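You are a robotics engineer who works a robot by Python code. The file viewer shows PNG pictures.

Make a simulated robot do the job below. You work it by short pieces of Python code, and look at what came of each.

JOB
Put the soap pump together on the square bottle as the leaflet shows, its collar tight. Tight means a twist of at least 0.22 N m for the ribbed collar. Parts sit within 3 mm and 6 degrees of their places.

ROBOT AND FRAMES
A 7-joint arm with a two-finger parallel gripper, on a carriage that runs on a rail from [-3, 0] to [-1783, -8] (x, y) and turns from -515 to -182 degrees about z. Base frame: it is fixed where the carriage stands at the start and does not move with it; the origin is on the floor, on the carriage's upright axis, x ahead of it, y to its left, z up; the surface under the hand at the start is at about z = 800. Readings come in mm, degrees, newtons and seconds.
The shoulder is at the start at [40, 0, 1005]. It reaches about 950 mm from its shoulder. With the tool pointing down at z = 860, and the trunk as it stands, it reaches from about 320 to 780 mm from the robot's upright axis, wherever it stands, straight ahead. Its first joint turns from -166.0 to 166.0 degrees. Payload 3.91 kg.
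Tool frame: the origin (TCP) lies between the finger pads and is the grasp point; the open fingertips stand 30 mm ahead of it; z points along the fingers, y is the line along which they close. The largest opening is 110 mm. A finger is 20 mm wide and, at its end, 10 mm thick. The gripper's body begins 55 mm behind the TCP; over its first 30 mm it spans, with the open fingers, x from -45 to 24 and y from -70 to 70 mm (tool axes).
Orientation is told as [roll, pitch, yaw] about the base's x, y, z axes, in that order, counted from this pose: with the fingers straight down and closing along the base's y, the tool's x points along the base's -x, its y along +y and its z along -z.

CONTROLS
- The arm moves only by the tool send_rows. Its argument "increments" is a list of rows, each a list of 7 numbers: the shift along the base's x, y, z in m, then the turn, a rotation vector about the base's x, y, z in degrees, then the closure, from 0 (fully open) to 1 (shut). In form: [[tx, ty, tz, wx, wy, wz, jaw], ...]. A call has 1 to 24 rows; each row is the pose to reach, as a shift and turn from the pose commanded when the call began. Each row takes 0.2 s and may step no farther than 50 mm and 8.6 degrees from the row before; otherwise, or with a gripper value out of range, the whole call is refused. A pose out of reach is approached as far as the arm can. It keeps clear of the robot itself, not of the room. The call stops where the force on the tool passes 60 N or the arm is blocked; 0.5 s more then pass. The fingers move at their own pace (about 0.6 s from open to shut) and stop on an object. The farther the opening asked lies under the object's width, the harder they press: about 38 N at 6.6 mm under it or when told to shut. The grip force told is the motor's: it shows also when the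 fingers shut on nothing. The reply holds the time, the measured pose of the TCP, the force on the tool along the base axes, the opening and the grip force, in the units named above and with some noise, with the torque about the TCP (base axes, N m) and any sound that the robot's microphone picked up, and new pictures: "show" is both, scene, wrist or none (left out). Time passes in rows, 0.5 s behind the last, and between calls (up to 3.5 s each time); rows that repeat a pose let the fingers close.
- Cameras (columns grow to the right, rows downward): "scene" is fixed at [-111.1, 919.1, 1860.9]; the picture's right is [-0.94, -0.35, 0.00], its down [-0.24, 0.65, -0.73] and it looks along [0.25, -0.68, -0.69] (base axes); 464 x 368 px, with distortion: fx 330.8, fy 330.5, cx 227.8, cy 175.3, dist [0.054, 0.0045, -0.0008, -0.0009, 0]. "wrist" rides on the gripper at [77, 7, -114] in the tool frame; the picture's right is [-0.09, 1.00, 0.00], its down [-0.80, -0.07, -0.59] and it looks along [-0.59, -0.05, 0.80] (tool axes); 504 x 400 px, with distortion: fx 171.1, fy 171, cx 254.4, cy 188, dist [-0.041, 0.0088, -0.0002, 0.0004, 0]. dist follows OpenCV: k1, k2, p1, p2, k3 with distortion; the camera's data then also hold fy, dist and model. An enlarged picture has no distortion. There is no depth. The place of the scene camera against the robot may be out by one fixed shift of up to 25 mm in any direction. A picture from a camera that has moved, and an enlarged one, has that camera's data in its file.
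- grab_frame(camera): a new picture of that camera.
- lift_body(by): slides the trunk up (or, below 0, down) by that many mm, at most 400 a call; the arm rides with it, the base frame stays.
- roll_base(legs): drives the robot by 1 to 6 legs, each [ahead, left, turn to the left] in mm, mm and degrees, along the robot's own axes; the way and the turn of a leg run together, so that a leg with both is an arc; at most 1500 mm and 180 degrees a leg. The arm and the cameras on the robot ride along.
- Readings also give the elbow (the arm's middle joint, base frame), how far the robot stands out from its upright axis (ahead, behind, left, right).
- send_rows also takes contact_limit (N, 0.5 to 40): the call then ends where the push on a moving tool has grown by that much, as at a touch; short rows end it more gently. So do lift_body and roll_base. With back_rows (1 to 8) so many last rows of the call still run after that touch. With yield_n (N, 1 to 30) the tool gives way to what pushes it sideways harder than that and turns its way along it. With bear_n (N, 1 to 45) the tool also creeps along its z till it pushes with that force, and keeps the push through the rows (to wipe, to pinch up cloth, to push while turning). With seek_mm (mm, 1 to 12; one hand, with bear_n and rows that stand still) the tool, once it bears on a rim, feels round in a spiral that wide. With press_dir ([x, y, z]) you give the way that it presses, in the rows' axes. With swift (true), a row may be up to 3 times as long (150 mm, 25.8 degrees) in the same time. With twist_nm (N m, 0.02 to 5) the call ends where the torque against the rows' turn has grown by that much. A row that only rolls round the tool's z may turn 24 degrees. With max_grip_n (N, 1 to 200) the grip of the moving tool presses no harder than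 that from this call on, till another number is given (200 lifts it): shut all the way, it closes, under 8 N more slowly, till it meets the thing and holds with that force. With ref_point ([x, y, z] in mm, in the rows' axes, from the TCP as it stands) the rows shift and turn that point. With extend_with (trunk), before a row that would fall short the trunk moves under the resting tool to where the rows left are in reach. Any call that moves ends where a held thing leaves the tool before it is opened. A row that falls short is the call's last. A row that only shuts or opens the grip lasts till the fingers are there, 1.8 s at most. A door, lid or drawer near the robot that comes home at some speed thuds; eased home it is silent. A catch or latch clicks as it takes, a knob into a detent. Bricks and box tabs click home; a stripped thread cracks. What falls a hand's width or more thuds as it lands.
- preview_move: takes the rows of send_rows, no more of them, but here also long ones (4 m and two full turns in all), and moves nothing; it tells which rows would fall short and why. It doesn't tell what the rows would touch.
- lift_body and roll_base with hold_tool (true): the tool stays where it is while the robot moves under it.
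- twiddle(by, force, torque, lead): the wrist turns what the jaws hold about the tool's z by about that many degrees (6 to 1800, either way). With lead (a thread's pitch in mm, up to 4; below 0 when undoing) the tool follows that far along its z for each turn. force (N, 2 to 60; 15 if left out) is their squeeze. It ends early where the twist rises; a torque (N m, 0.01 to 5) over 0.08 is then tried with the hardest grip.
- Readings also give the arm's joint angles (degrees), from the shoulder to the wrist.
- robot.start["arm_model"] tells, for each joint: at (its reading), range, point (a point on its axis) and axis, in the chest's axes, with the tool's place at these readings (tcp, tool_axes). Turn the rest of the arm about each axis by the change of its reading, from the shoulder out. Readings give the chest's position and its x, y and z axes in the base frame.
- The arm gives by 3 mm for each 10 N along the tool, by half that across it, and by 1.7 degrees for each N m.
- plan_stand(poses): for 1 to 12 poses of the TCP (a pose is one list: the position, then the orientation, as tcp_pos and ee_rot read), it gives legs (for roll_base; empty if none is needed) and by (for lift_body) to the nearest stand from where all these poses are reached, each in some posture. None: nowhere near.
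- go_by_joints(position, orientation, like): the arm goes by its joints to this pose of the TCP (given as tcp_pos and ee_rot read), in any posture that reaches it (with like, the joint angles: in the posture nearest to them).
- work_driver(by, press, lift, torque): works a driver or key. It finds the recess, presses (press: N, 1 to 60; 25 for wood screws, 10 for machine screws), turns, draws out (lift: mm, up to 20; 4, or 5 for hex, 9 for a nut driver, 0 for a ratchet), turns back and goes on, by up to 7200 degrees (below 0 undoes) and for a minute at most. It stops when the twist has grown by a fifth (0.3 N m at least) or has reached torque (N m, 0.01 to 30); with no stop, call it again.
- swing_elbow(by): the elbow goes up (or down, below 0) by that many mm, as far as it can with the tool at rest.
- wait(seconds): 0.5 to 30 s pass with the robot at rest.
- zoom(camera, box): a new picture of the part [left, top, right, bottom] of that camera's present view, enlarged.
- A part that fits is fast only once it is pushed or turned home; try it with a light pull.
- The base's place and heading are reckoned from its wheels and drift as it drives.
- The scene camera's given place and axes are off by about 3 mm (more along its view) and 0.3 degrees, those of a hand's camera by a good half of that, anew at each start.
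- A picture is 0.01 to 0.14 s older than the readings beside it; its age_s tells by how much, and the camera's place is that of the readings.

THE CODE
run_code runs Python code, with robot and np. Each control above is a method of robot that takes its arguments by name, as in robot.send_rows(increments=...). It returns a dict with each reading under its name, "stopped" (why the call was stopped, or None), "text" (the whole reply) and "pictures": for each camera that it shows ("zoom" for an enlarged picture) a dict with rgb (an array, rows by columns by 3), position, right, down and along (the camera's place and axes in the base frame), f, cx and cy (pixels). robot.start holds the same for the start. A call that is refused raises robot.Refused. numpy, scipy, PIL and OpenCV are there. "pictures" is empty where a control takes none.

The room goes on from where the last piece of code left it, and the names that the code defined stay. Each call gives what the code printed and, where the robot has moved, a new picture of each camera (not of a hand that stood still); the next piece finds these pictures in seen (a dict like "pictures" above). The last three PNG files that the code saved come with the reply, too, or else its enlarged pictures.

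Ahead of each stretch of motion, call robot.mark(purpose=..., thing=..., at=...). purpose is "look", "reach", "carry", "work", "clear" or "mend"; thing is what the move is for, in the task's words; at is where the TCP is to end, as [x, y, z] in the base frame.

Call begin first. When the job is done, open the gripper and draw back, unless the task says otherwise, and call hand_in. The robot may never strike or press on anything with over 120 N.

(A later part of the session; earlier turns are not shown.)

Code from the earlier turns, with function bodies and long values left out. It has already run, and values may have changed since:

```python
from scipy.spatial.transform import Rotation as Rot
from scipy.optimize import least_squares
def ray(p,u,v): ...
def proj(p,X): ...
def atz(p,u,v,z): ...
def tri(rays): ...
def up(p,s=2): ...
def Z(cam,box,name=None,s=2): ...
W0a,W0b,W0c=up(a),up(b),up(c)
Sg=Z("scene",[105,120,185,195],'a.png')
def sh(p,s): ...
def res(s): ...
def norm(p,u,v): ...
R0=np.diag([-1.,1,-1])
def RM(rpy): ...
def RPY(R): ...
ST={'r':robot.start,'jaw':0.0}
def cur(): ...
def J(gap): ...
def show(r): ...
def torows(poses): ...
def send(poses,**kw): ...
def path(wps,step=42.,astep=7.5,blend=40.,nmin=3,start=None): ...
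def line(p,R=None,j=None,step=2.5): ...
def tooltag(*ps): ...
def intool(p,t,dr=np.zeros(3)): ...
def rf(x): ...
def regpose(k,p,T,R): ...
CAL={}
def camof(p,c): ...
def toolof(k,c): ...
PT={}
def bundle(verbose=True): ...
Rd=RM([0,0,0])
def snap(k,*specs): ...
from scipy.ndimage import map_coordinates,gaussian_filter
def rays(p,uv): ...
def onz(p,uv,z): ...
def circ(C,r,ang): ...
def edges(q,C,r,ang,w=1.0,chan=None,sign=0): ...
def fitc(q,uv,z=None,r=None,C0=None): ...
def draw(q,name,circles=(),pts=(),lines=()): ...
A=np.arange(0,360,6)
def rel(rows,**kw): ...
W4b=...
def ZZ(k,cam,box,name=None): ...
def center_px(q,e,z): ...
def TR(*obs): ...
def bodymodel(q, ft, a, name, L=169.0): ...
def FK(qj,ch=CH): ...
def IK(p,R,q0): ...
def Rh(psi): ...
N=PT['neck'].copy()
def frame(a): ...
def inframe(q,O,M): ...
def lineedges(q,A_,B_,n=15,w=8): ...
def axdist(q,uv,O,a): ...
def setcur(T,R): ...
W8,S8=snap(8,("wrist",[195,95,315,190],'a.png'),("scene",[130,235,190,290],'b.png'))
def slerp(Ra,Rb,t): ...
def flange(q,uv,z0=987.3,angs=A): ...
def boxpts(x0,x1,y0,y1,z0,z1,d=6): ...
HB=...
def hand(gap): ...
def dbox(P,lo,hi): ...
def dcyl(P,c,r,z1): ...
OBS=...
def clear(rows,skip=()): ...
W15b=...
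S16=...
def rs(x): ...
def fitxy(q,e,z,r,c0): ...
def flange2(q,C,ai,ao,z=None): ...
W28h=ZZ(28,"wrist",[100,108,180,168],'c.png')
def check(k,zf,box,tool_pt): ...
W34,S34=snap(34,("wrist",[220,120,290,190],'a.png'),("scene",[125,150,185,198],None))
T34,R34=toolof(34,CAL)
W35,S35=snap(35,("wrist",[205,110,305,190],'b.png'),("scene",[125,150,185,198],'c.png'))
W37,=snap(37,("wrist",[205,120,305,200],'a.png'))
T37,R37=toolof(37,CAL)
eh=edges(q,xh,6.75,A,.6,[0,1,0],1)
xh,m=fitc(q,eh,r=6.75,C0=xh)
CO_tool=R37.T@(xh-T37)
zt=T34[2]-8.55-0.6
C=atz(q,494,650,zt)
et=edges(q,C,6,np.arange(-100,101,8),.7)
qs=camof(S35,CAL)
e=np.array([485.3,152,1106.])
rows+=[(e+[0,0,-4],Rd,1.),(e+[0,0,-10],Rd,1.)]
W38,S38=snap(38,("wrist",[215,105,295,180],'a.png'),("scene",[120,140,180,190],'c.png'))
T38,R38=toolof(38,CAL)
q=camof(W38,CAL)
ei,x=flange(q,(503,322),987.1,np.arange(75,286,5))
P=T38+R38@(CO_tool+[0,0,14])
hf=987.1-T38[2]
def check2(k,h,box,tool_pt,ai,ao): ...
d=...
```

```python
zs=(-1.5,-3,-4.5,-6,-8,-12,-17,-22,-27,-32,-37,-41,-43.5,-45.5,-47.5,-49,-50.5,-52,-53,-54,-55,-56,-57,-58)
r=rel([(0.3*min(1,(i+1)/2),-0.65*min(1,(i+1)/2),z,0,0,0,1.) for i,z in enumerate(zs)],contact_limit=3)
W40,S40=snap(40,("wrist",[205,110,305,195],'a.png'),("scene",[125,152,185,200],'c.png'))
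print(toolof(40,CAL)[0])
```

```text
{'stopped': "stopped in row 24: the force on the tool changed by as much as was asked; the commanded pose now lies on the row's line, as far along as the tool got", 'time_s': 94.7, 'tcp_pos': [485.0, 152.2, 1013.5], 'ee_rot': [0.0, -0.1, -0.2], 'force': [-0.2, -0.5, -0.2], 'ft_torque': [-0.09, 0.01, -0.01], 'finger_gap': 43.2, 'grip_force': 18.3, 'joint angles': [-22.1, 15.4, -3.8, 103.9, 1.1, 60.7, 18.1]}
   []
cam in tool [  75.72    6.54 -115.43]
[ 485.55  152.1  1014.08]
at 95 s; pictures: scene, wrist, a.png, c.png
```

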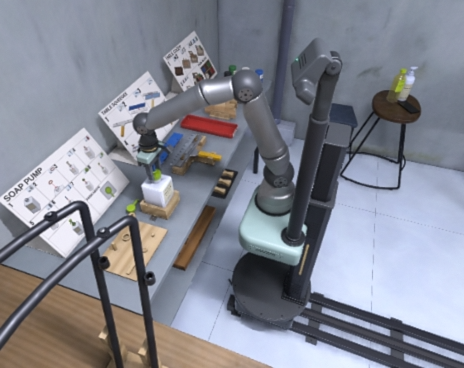

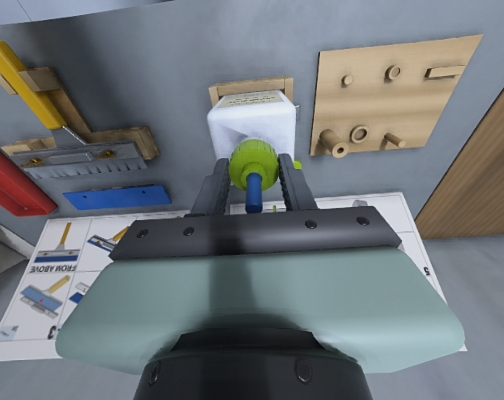

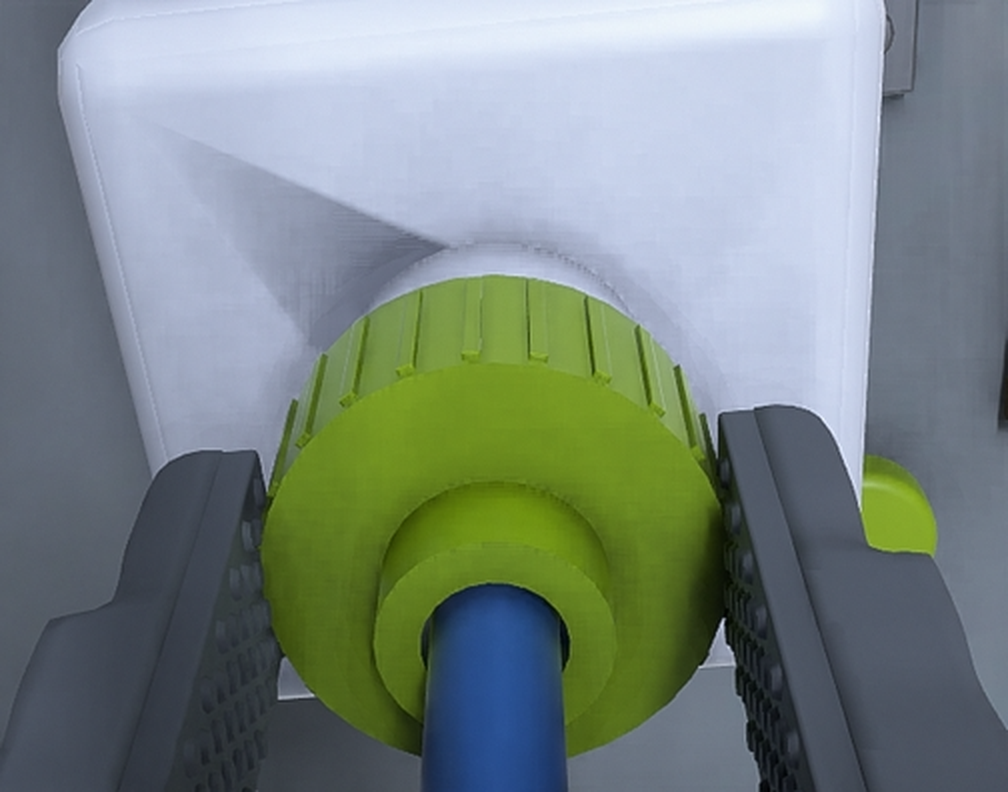

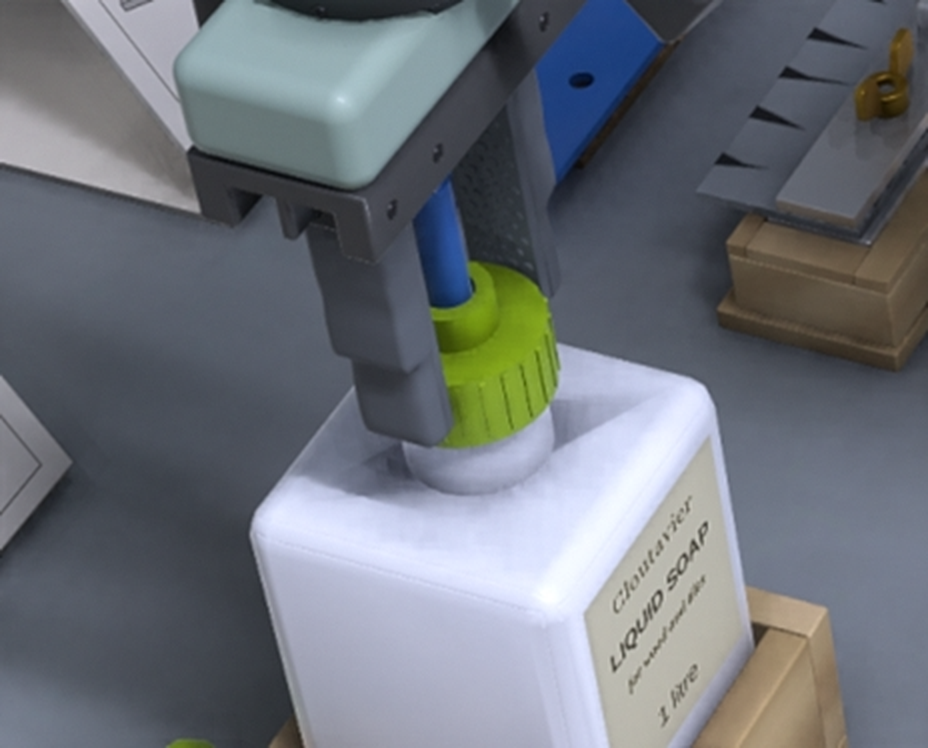

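```python
robot.mark(purpose="work",thing="ribbed collar",at=[485.5,152,1007])
r=robot.twiddle(by=900,force=15,torque=0.32,lead=4);ST['r']=r;print(r['text'])
W41,S41=snap(41,("wrist",[205,110,305,195],'a.png'),("scene",[125,152,185,200],'c.png'))
print(toolof(41,CAL)[0])
```

```text
time_s: 140.5
tcp_pos: [485.7, 151.8, 1008.4]
ee_rot: [-0.1, -0.1, 42.0]
force: [-0.6, 0.2, -0.2]
mean force: [0.06, -0.03, -0.06]
ft_torque: [0.01, -0.01, 0.01]
finger_gap: 66.0
grip_force: 0.1
joint angles: [-12.0, 15.9, 8.1, 104.1, -2.5, 60.1, -20.9]
elbow: [176.7, 32.6, 1358.8]
trunk travel left (down, up): [-450.0, 140.0]
robot x, y, heading: [0.6, -1.2, -0.0]
stands out: [541.0, 1993.0, 262.0, 209.0]
chest position: [0.9, -0.8, 1005.0]
chest axes: [[1.0, 0.0, 0.0], [0.0, 1.0, 0.0], [0.0, 0.0, 1.0]]
fingers rolled: 529.0
strokes: 6
stopped: the twist at the wrist rose to the torque asked for
cam in tool [  75.74    5.87 -116.34]
[ 486.35  151.85 1009.41]
at 141 s; pictures: scene, wrist, a.png, c.png
```

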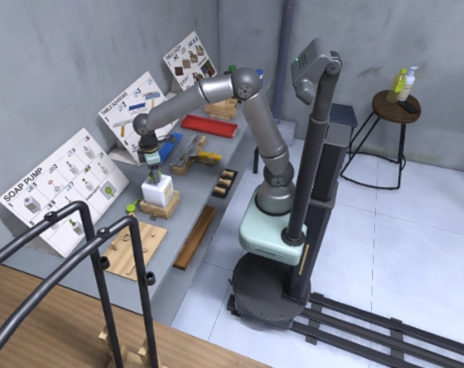

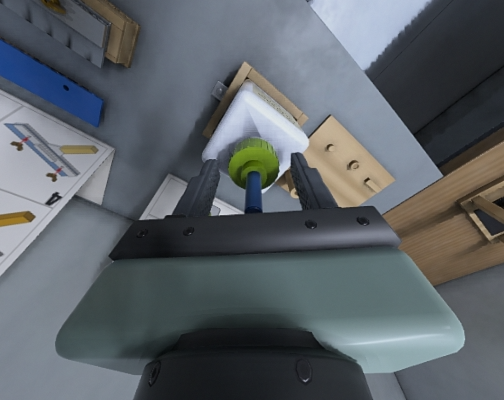

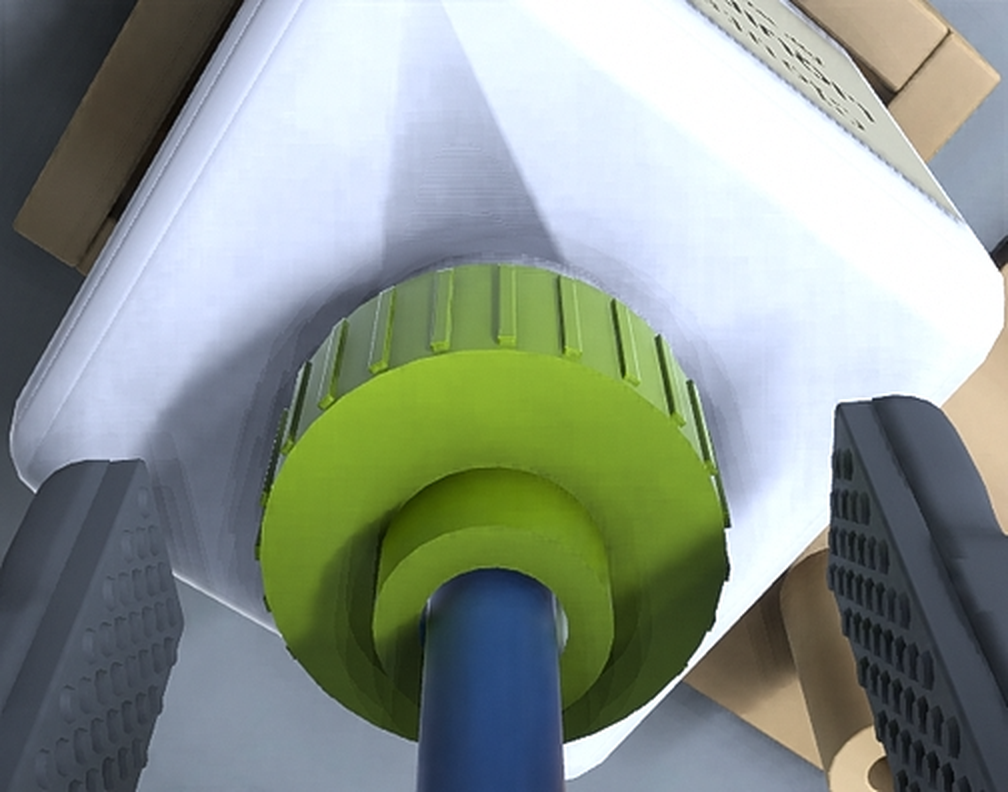

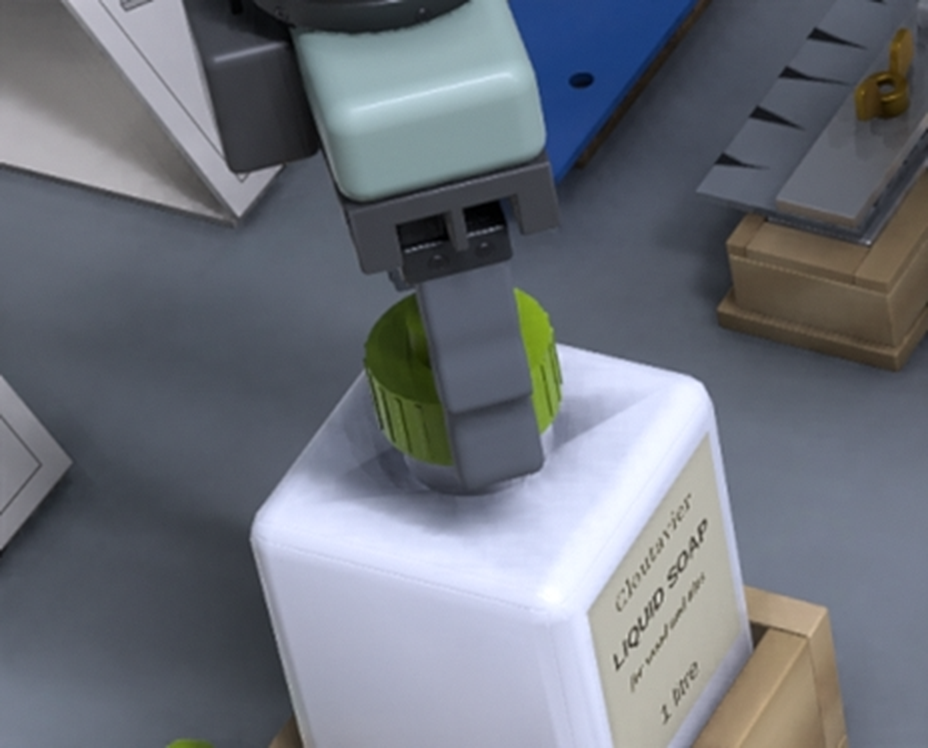

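```python
q=camof(W35,CAL);C=np.r_[551.77,524.86,820]
e=np.array([(423,484),(440,500),(460,509),(478,511),(500,507),(520,497),(533,484)],float)
for z in (818,819,820,821,822): print(z,np.linalg.norm(onz(q,e,z)[:,:2]-C[:2],axis=1).mean())
T41,R41=toolof(41,CAL);q=camof(W41,CAL)
C=np.r_[486,152,991.]
es=edges(q,C,22.5,np.r_[np.arange(-60,20,4),np.arange(70,140,4)],1.5);
for it in range(2):
    x,m=fitc(q,es,r=22.5,C0=C);es=edges(q,x,22.5,np.r_[np.arange(-55,10,4),np.arange(75,135,4),np.arange(190,260,4)],.7)
print('shoulder',x,m);draw(q,'a.png',pts=[es],circles=[(x+[0,0,11],11),(x-[0,0,21],22.5)])
T40,R40=toolof(40,CAL);print('before',(T40+R40@CO_tool)[2]-11)
qs=camof(S41,CAL);draw(qs,'b.png',circles=[(x,22.5),(x-[0,0,21],22.5)])
```

```text
818 7.766388845261922
819 7.328015790897987
820 6.899824168028805
821 6.483486530609253
822 6.080960412046292
shoulder [486.63 151.85 990.76] 0.04122098955843967
before 997.3600595395908
at 141 s; pictures: a.png, b.png
```

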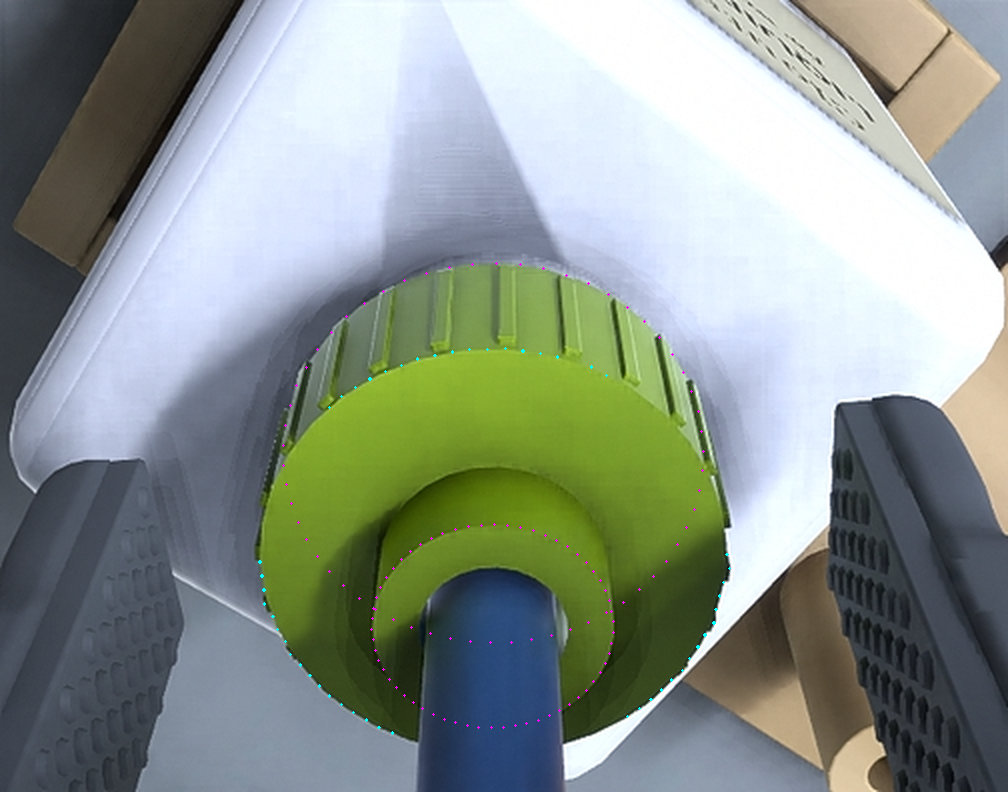

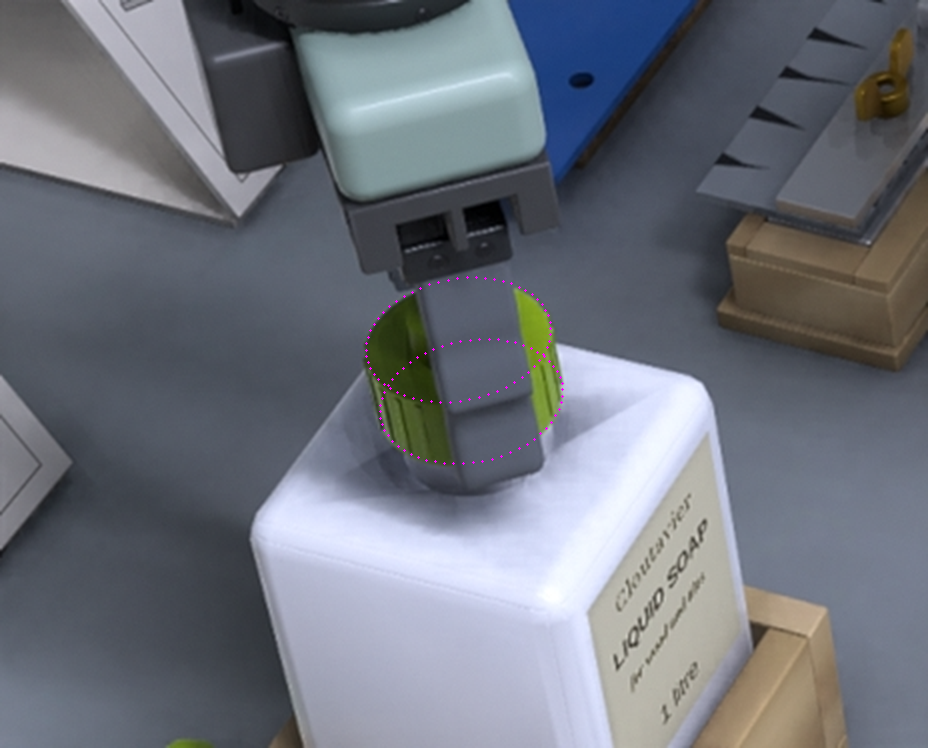

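```python
HD=PT['head'];print(HD)
# spout edges in two hand views
q=camof(W15b,CAL);sA=[lineedges(q,(115,369),(225,375),8,6),lineedges(q,(115,419),(225,425),8,6)]
q2=camof(W28h,CAL);sB=[lineedges(q2,(270,420),(420,406),8,7),lineedges(q2,(270,516),(460,496),8,7)]
q3=camof(S16,CAL);sC=[lineedges(q3,(810,215),(848,164),8,5),lineedges(q3,(840,229),(872,190),8,5)]
def rs(x):
    aa=np.array([np.cos(x[0])*np.cos(x[3]),np.sin(x[0])*np.cos(x[3]),np.sin(x[3])]);O=np.r_[HD[:2],x[1]]+x[4]*np.array([1,0,0])
    return np.r_[np.concatenate([axdist(qq,np.concatenate(s),O,aa)-x[2] for qq,s in((q,sA),(q2,sB),(q3,sC))]),x[4]*.5,x[3]*30]
f=least_squares(rs,[np.radians(-90),826,4.5,0,0],loss='soft_l1',f_scale=.2);print(np.degrees(f.x[0]),f.x[1:],np.median(abs(f.fun)))
draw(q2,'a.png',pts=sB,circles=[(HD-[0,0,1.5],18),(HD-[0,0,12],18),(np.r_[HD[:2],802.3],10)])
# label face from the bottle's front top edge
q=camof(W4b,CAL);A1,A2=atz(q,302,241,943),atz(q,647,208,943);print('label edge',A1,A2,np.degrees(np.arctan2(*(A2-A1)[1::-1])))
q=camof(W41,CAL);A1,A2=atz(q,695,8,943),atz(q,958,220,943);print('label edge now',A1,A2,np.degrees(np.arctan2(*(A2-A1)[1::-1])))
# hand outline
def drawhand(p,k,name):
    T,R=toolof(k,CAL);q=camof(p,CAL);L=[]
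    for b in((-24,24,-72,72,-105,-55),(64,104,-10,24,-144,-104)):
        c=np.array([[x,y,z] for x in b[:2] for y in b[2:4] for z in b[4:]])
        L+=[(T+R@c[i],T+R@c[j]) for i in range(8) for j in range(i) if bin(i^j).count('1')==1]
    draw(q,name,lines=L)
drawhand(Sg,0,'b.png');drawhand(S8,8,'c.png')
```

```text
[584.74 221.54 832.32]
-89.03989739537202 [828.24   4.68  -0.     0.65] 0.20868706423890782
label edge [441.47 118.25 943.  ] [441.35 186.23 943.  ] 90.10303215620046
label edge now [441.6  144.73 943.  ] [440.56 183.7  943.  ] 91.52318513737823
at 141 s; pictures: a.png, b.png, c.png
```

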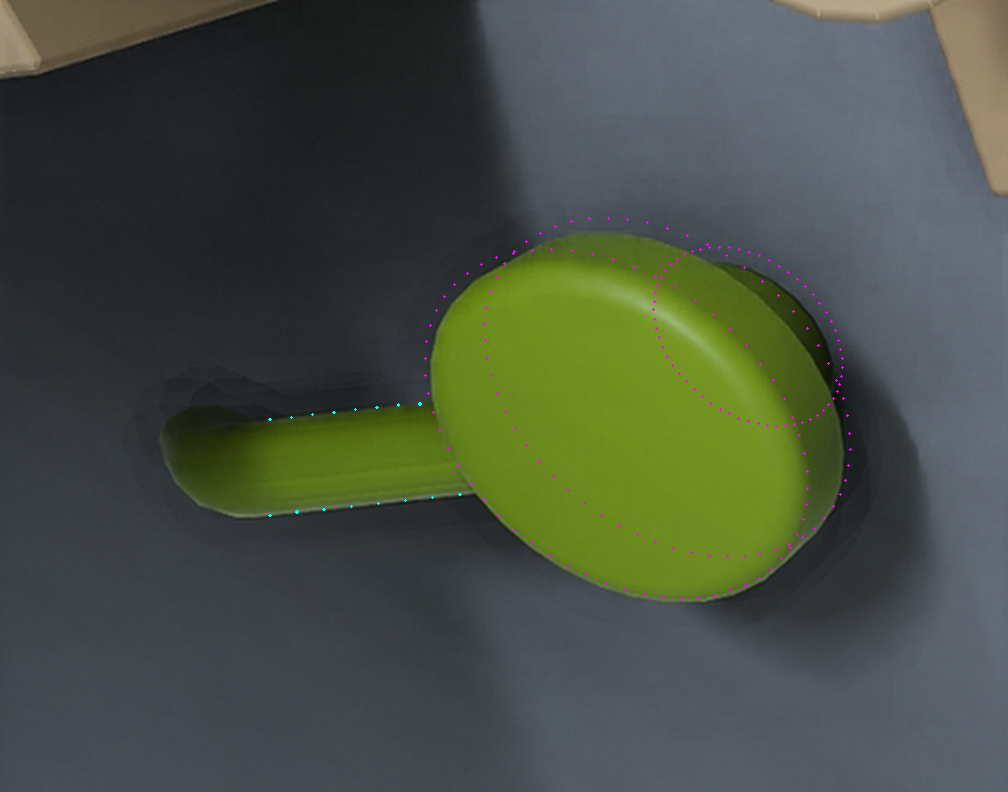

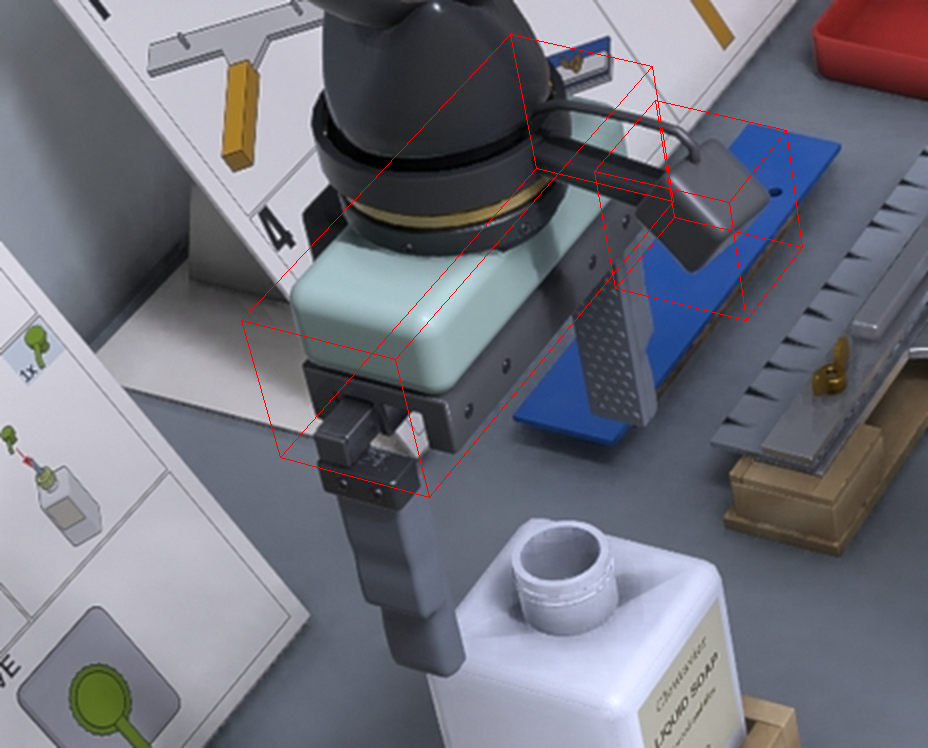

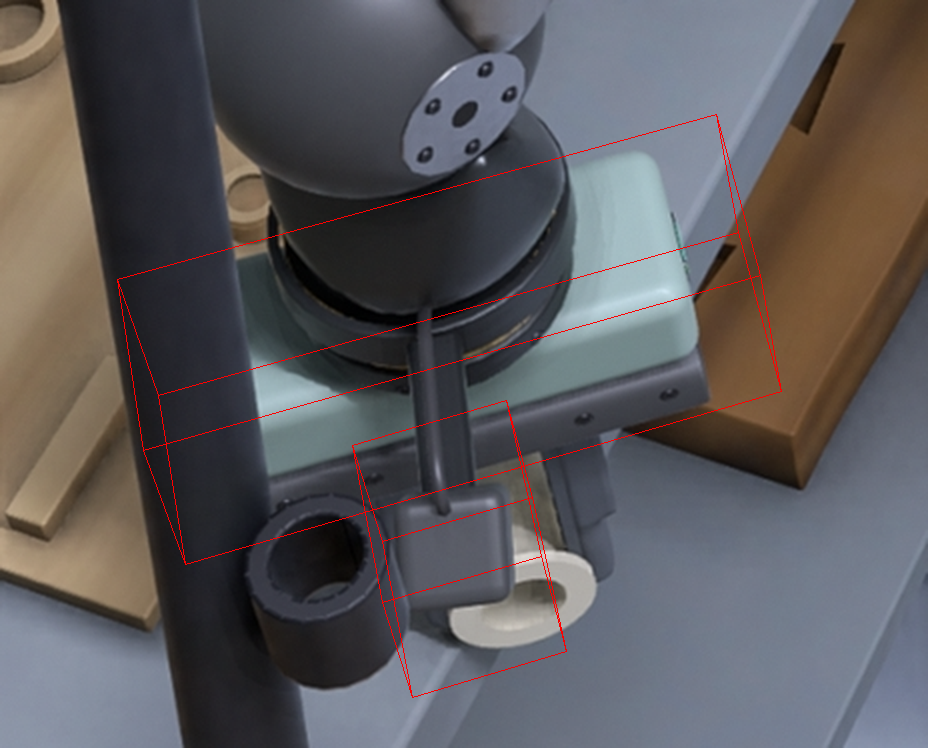

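```python
HB['body']=np.r_[boxpts(-24,24,-58,58,-100,-55),boxpts(-45,-24,-22,22,-105,-55)];HB['cam']=boxpts(62,102,-8,22,-142,-104,5)
th=np.radians(np.arange(0,360,10));HB['wrist']=np.concatenate([np.stack([r_*np.cos(th),r_*np.sin(th),0*th+z_],1) for z_,r_ in((-100,42),(-115,45),(-130,45),(-160,50),(-200,60))])
OBS['neck']=lambda P:np.minimum(dcyl(P,N[:2],23.5,991),dcyl(P,N[:2],7,1045));OBS['bottle']=lambda P:dbox(P,(441,106,800),(533,198,950))
HDc=np.array([585.4,221.3])
for yaw in (74,78,82,86): print(yaw,end=' ');clear([(np.r_[HDc,z],RM([0,0,yaw]),J(43)) for z in (900,870,846)],skip=('head','piston','spring'))
Rk=RM([0,0,80]);setcur(T41,RM([0,0,42]))
rows=path([(T41+[5,3,55],RM([0,0,44]),J(64)),((575,218,1070),RM([0,0,72]),J(48)),((HDc[0]+2,HDc[1]+2,1000),Rk,J(43)),((HDc[0]+1,HDc[1]+1,885),Rk,J(43))],step=38,blend=22)
rows.append((np.r_[HDc+1,876],Rk,J(43)))
print(len(rows));clear(rows,skip=('piston','spring'));print(robot.preview_move(increments=torows(rows))['text'])
```

```text
74 near: {('bottle', 'body'): (13.0, 2), ('holder', 'fing'): (11.0, 2), ('bottle', 'cam'): (3.1, 2), ('bottle', 'wrist'): (15.3, 2)}
78 near: {('bottle', 'body'): (9.7, 1), ('holder', 'fing'): (8.5, 2), ('bottle', 'wrist'): (15.7, 2), ('bottle', 'cam'): (9.7, 2)}
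82 near: {('bottle', 'body'): (6.8, 2), ('bottle', 'fing'): (23.7, 0), ('holder', 'fing'): (6.2, 2), ('bottle', 'wrist'): (15.4, 2), ('bottle', 'cam'): (16.4, 2)}
86 near: {('bottle', 'body'): (3.0, 2), ('bottle', 'fing'): (22.0, 0), ('holder', 'fing'): (4.4, 2), ('bottle', 'wrist'): (15.4, 2), ('bottle', 'cam'): (23.3, 2)}
13
near: {('neck', 'fing'): (0.0, 0), ('bottle', 'body'): (9.6, 12), ('holder', 'fing'): (11.1, 12), ('head', 'fing'): (15.0, 12)}
every row is in reach
at 141 s; pictures: scene, wrist
```

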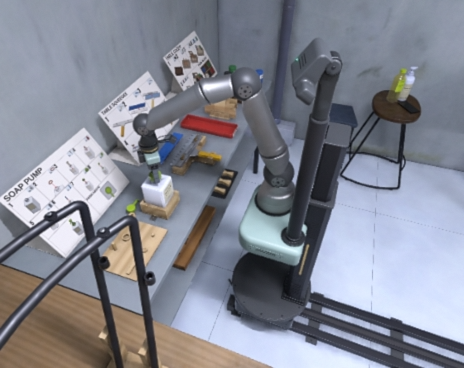

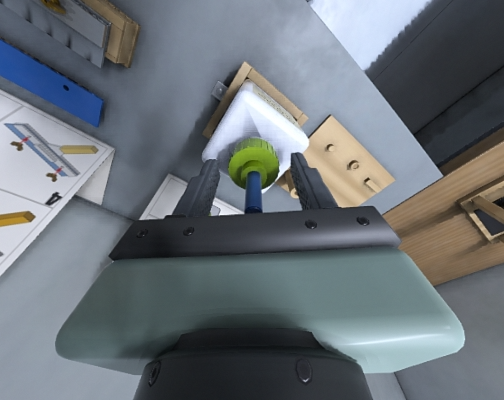

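```python
ST['jaw']=J(66);Rk=RM([0,0,78])
rows=path([(T41+[5,3,55],RM([0,0,44]),J(65)),((575,218,1070),RM([0,0,72]),J(48)),((HDc[0]+4,HDc[1]+4,1000),Rk,J(43)),((HDc[0]+2,HDc[1]+2,885),Rk,J(43))],step=38,blend=22)
rows.append((np.r_[HDc+1,876],Rk,J(43)))
clear(rows,skip=('piston','spring'));print([round(110*(1-j)) for _,_,j in rows])
robot.mark(purpose="reach",thing="pump head",at=[585.4,221.3,846])
r=send(rows)
W42,S42,S42b=snap(42,("wrist",[200,85,310,180],'a.png'),("scene",[110,170,180,230],'b.png'),("scene",[125,150,185,198],'c.png'))
T42,R42=toolof(42,CAL);print(T42,RPY(R42))
```

```text
near: {('neck', 'fing'): (9.3, 0), ('bottle', 'body'): (11.0, 12), ('holder', 'fing'): (11.7, 12), ('head', 'fing'): (15.0, 12)}
[66, 65, 61, 57, 53, 48, 45, 43, 43, 43, 43, 43, 43]
{'stopped': None, 'time_s': 143.5, 'tcp_pos': [586.4, 223.7, 875.9], 'ee_rot': [0.1, 0.0, 78.0], 'force': [0.0, 0.1, -1.0], 'ft_torque': [0.06, 0.01, 0.04], 'finger_gap': 43.0, 'grip_force': 0.1, 'joint angles': [-13.5, 41.9, 13.1, 85.6, -10.8, 53.8, -48.2]}
   []
cam in tool [  77.68    5.87 -115.09]
[586.74 223.21 876.32] [ 0.08 -0.04 77.99]
at 144 s; pictures: scene, wrist, a.png, b.png, c.png
```

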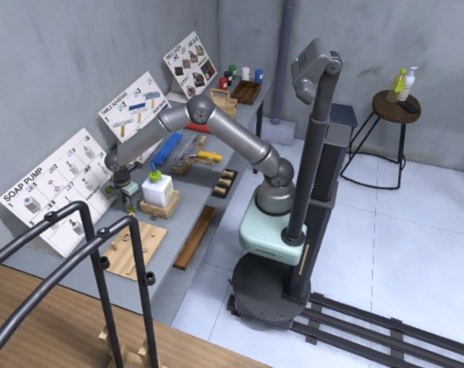

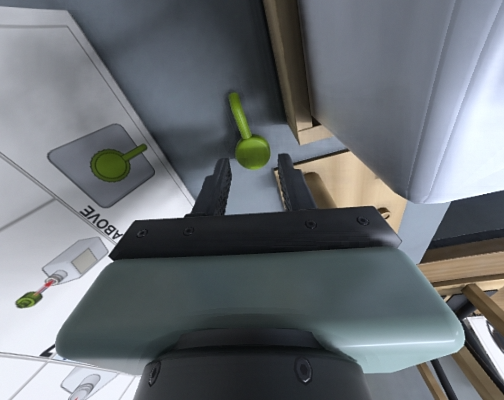

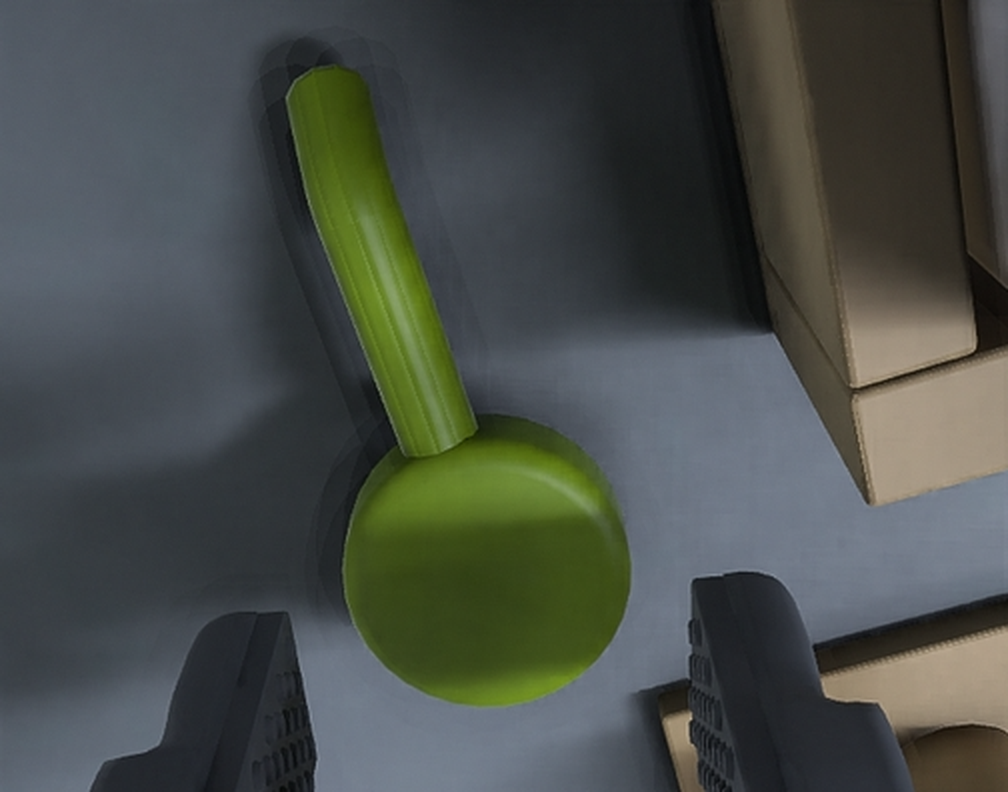

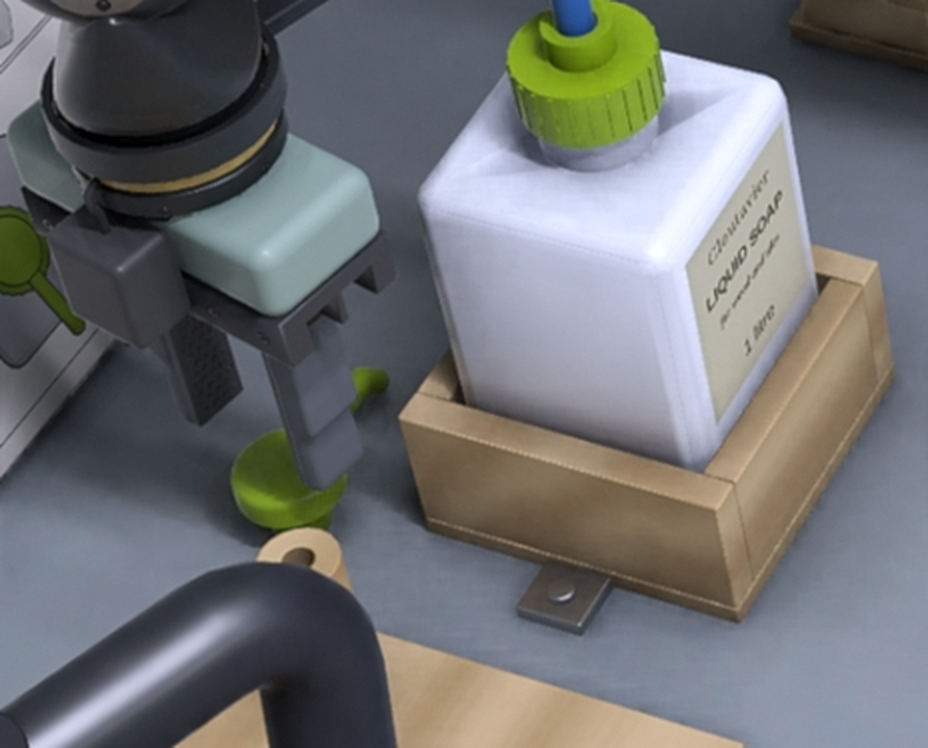

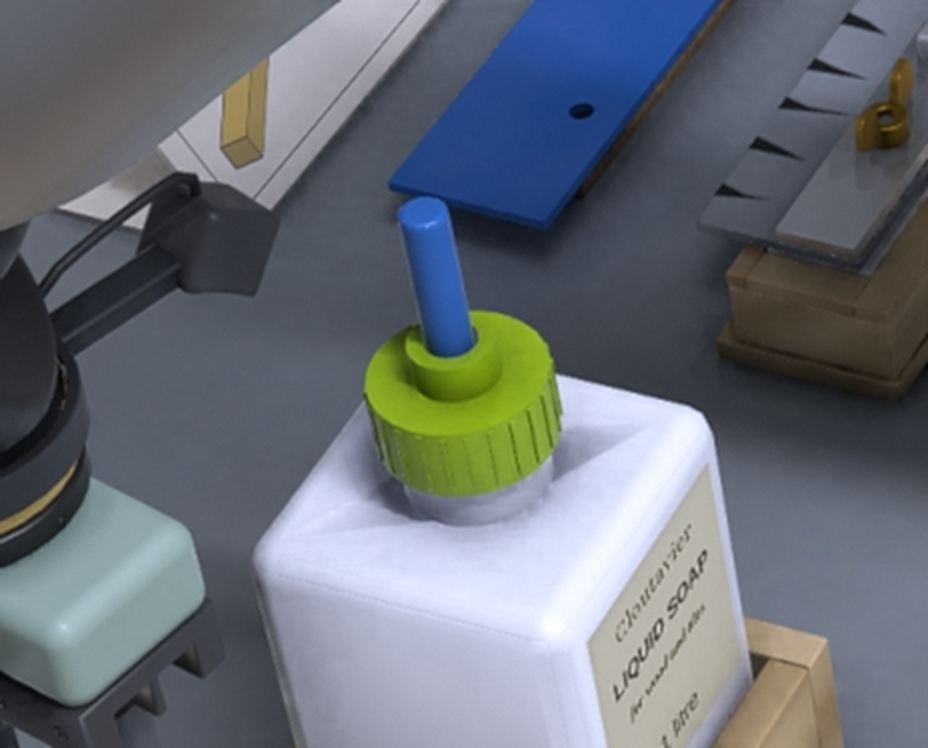

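```python
def silh(p,cen,rad):
    im=p['rgb'].astype(float);g=gaussian_filter(im[...,1]-im[...,2],1);out=[]
    for t in np.radians(np.arange(0,360,6)):
        rr=np.arange(rad*.6,rad*1.5,.25);uv=np.array(cen)+np.outer(rr,[np.cos(t),np.sin(t)])
        if uv.min()<1 or uv[:,0].max()>im.shape[1]-2 or uv[:,1].max()>im.shape[0]-2: continue
        v=map_coordinates(g,[uv[:,1],uv[:,0]],order=1)
        idx=np.where(v<8)[0]
        if len(idx)==0: continue
        i=idx[0];lo=max(0,i-24);k=lo+np.argmin(np.gradient(v)[lo:i+12]);out.append(uv[k])
    return np.array(out)
HV=[(W42,(487,560),145),(W28h,(636,418),190),(W15b,(329,401),97),(S16,(781,288),68),(W0a,(283,533),62)]
SI=[silh(*h) for h in HV]
from scipy.spatial import ConvexHull
thh=np.radians(np.arange(0,360,4));cs_=np.stack([np.cos(thh),np.sin(thh),0*thh],1)
def discres(q,e,O,M,r_,t_):
    pts=np.concatenate([O+(cs_*rr+[0,0,-zz])@M.T for rr,zz in((r_-2,0),(r_-.6,.6),(r_,2),(r_,t_-1),(r_-1,t_))])
    h=ConvexHull(proj(q,pts)).equations;return (e@h[:,:2].T+h[:,2]).max(1)*np.linalg.norm(O-q['position'])/q['f']
cams=[camof(h[0],CAL) for h in HV]
def rs(x):
    M=Rot.from_rotvec(np.radians([x[3],x[4],0])).as_matrix();out=[]
    for i,(q,e) in enumerate(zip(cams,SI)):
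        dd=np.r_[x[7+2*i:9+2*i],0];out+=[discres(q,e,x[:3]+dd,M,x[5],x[6]),dd[:2]*(3 if i==0 else .15)]
    return np.concatenate(out)
f=least_squares(rs,np.r_[585.4,221.3,832.3,0,0,17.5,11,np.zeros(10)],loss='cauchy',f_scale=.15);print(f.x,np.median(abs(f.fun)))
HF=f.x
q=cams[0];sD=[lineedges(q,(325,250),(395,435),10,6),lineedges(q,(408,240),(470,410),10,6)]
def rs(x):
    aa=np.array([np.cos(x[0]),np.sin(x[0]),0]);return axdist(q,np.concatenate(sD),np.r_[HF[:2],828.2],aa)-x[1]
f=least_squares(rs,[np.radians(-90),4.6],loss='soft_l1',f_scale=.1);print('spout az',np.degrees(f.x[0]),f.x[1],np.median(abs(f.fun)))
draw(q,'a.png',pts=[SI[0]]+sD,circles=[(HF[:3]-[0,0,2],HF[5])])
```

```text
[587.11 220.21 831.87   0.39   0.57  17.71  11.99   0.    -0.    -1.47   0.68  -0.98   0.58  -0.81   1.07  -1.17   0.49] 0.0733798462987107
spout az -88.98372251333437 4.635276995573304 0.0559871649343866
at 144 s; pictures: a.png
```

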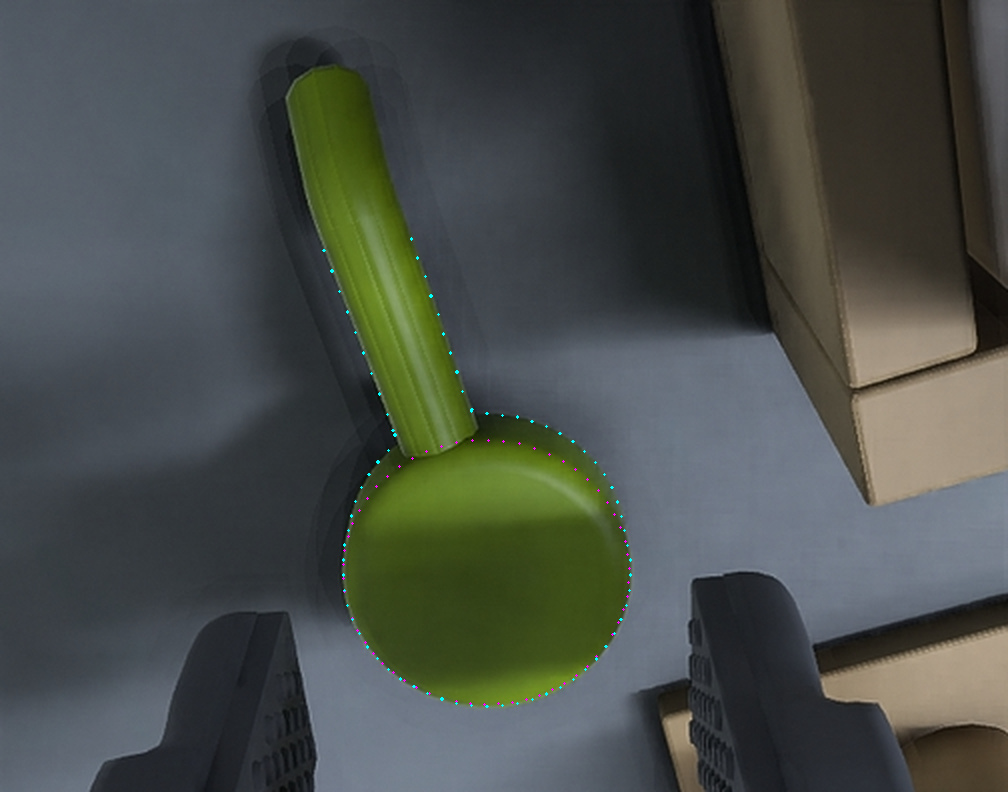

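```python
d=HF[:2]-T42[:2];dz=845.5-T42[2]
r=rel([(d[0]*.5,d[1]*.5,-4,0,0,0,J(43)),(d[0],d[1],-11,0,0,0,J(43)),(d[0],d[1],-20,0,0,0,J(43)),(d[0],d[1],dz+3,0,0,0,J(43)),(d[0],d[1],dz,0,0,0,J(43)),(d[0],d[1],dz,0,0,0,J(39)),(d[0],d[1],dz,0,0,0,1.),(d[0],d[1],dz,0,0,0,1.),(d[0],d[1],dz,0,0,0,1.)],max_grip_n=30)
W43,S43=snap(43,("wrist",[200,100,310,195],'a.png'),("scene",[110,170,180,230],'b.png'))
T43,R43=toolof(43,CAL);print(T43,RPY(R43))
```

```text
{'stopped': None, 'time_s': 145.9, 'tcp_pos': [586.7, 219.0, 845.3], 'ee_rot': [0.1, 0.0, 78.0], 'force': [-1.1, -0.6, 0.8], 'ft_torque': [-0.01, 0.02, -0.01], 'finger_gap': 34.2, 'grip_force': 28.7, 'joint angles': [-13.4, 44.3, 12.6, 86.7, -11.4, 50.3, -48.1]}
   []
cam in tool [  76.11    6.21 -113.79]
[587.06 219.3  845.06] [ 0.08 -0.02 77.96]
at 146 s; pictures: scene, wrist, a.png, b.png
```

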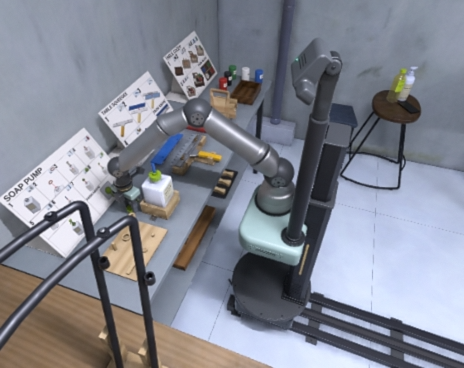

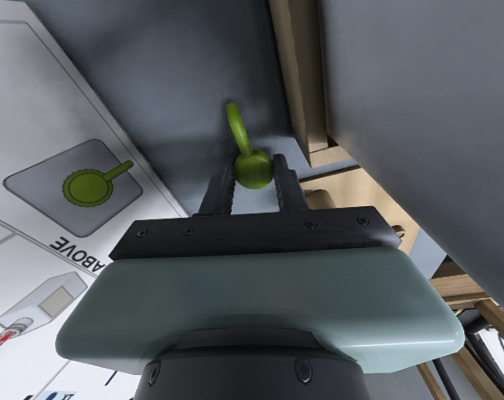

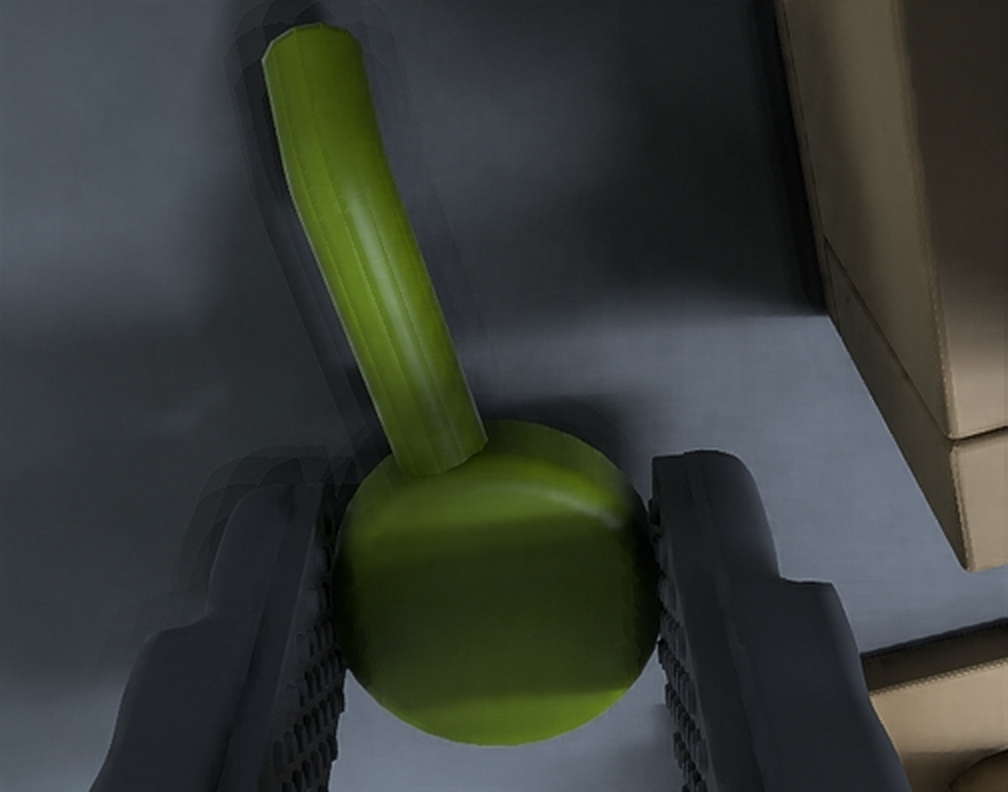

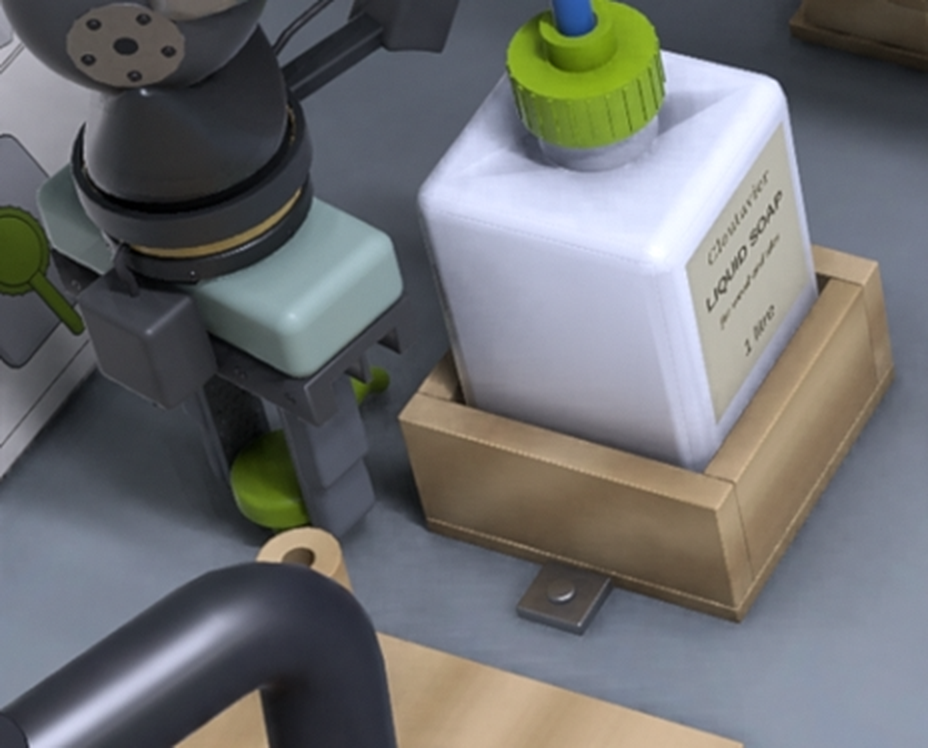

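```python
def headfit(p,cen,rad,T,R,z0,lines):
    q=inframe(camof(p,CAL),T,R@R0)  # tool-fixed frame with z up
    e=silh(p,cen,rad)
    f=least_squares(lambda x:np.r_[discres(q,e,x,np.eye(3),HF[5],HF[6]),(x[2]-z0)*.5],[0,0,z0],loss='cauchy',f_scale=.12);O=f.x
    s=np.concatenate([lineedges(q,a_,b_,10,6) for a_,b_ in lines])
    g=least_squares(lambda x:axdist(q,s,O-[0,0,3.7],np.array([np.cos(x[0]),np.sin(x[0]),0]))-x[1],[np.radians(193),4.6],loss='soft_l1',f_scale=.1)
    return O,np.degrees(g.x[0]),np.median(abs(f.fun))
O,azs,m=headfit(W43,(497,585),162,T43,R43,-13.5,[((310,240),(385,445)),((410,230),(478,420))]);print(O,azs,m)
yawf=180-azs+0.1;Rf=RM([0,0,yawf]);print(yawf)
robot.mark(purpose="carry",thing="pump head",at=[486.5,152,1070])
setcur(T43,Rk)
e=np.array([486.2,152,1112.])
rows=path([((T43[0]+4,T43[1]+4,900),Rk,1),((T43[0]+2,T43[1]+3,1000),Rk,1),((555,200,1105),RM([0,0,35]),1),(e+[2,1.5,0],Rf,1)],step=38,blend=25)
rows+=[(e+[0,0,-4],Rf,1.),(e+[0,0,-9],Rf,1.)]
clear(rows,skip=('piston','spring','head'));print(len(rows))
r=send(rows)
W44,S44=snap(44,("wrist",[200,100,310,195],'a.png'),("scene",[120,140,180,190],'c.png'))
W44b=ZZ(44,"wrist",[220,100,290,160],'b.png')
T44,R44=toolof(44,CAL);print(T44,RPY(R44))
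```

```text
[  0.11   0.02 -13.01] 192.56538565121744 0.10451985763257382
-12.46538565121744
near: {('bottle', 'body'): (9.4, 0), ('bottle', 'wrist'): (18.7, 0), ('bottle', 'cam'): (16.1, 0)}
20
{'stopped': None, 'time_s': 150.2, 'tcp_pos': [484.9, 151.4, 1101.2], 'ee_rot': [-0.1, 0.0, -12.6], 'force': [0.0, 0.0, 0.5], 'ft_torque': [0.01, 0.02, 0.01], 'finger_gap': 34.2, 'grip_force': 28.9, 'joint angles': [-19.0, 11.6, -0.1, 94.5, 0.1, 74.0, 31.3]}
   []
cam in tool [  76.63    7.98 -115.41]
[ 485.13  152.12 1101.74] [ -0.     0.02 -12.59]
at 150 s; pictures: scene, wrist, a.png, c.png, b.png
```

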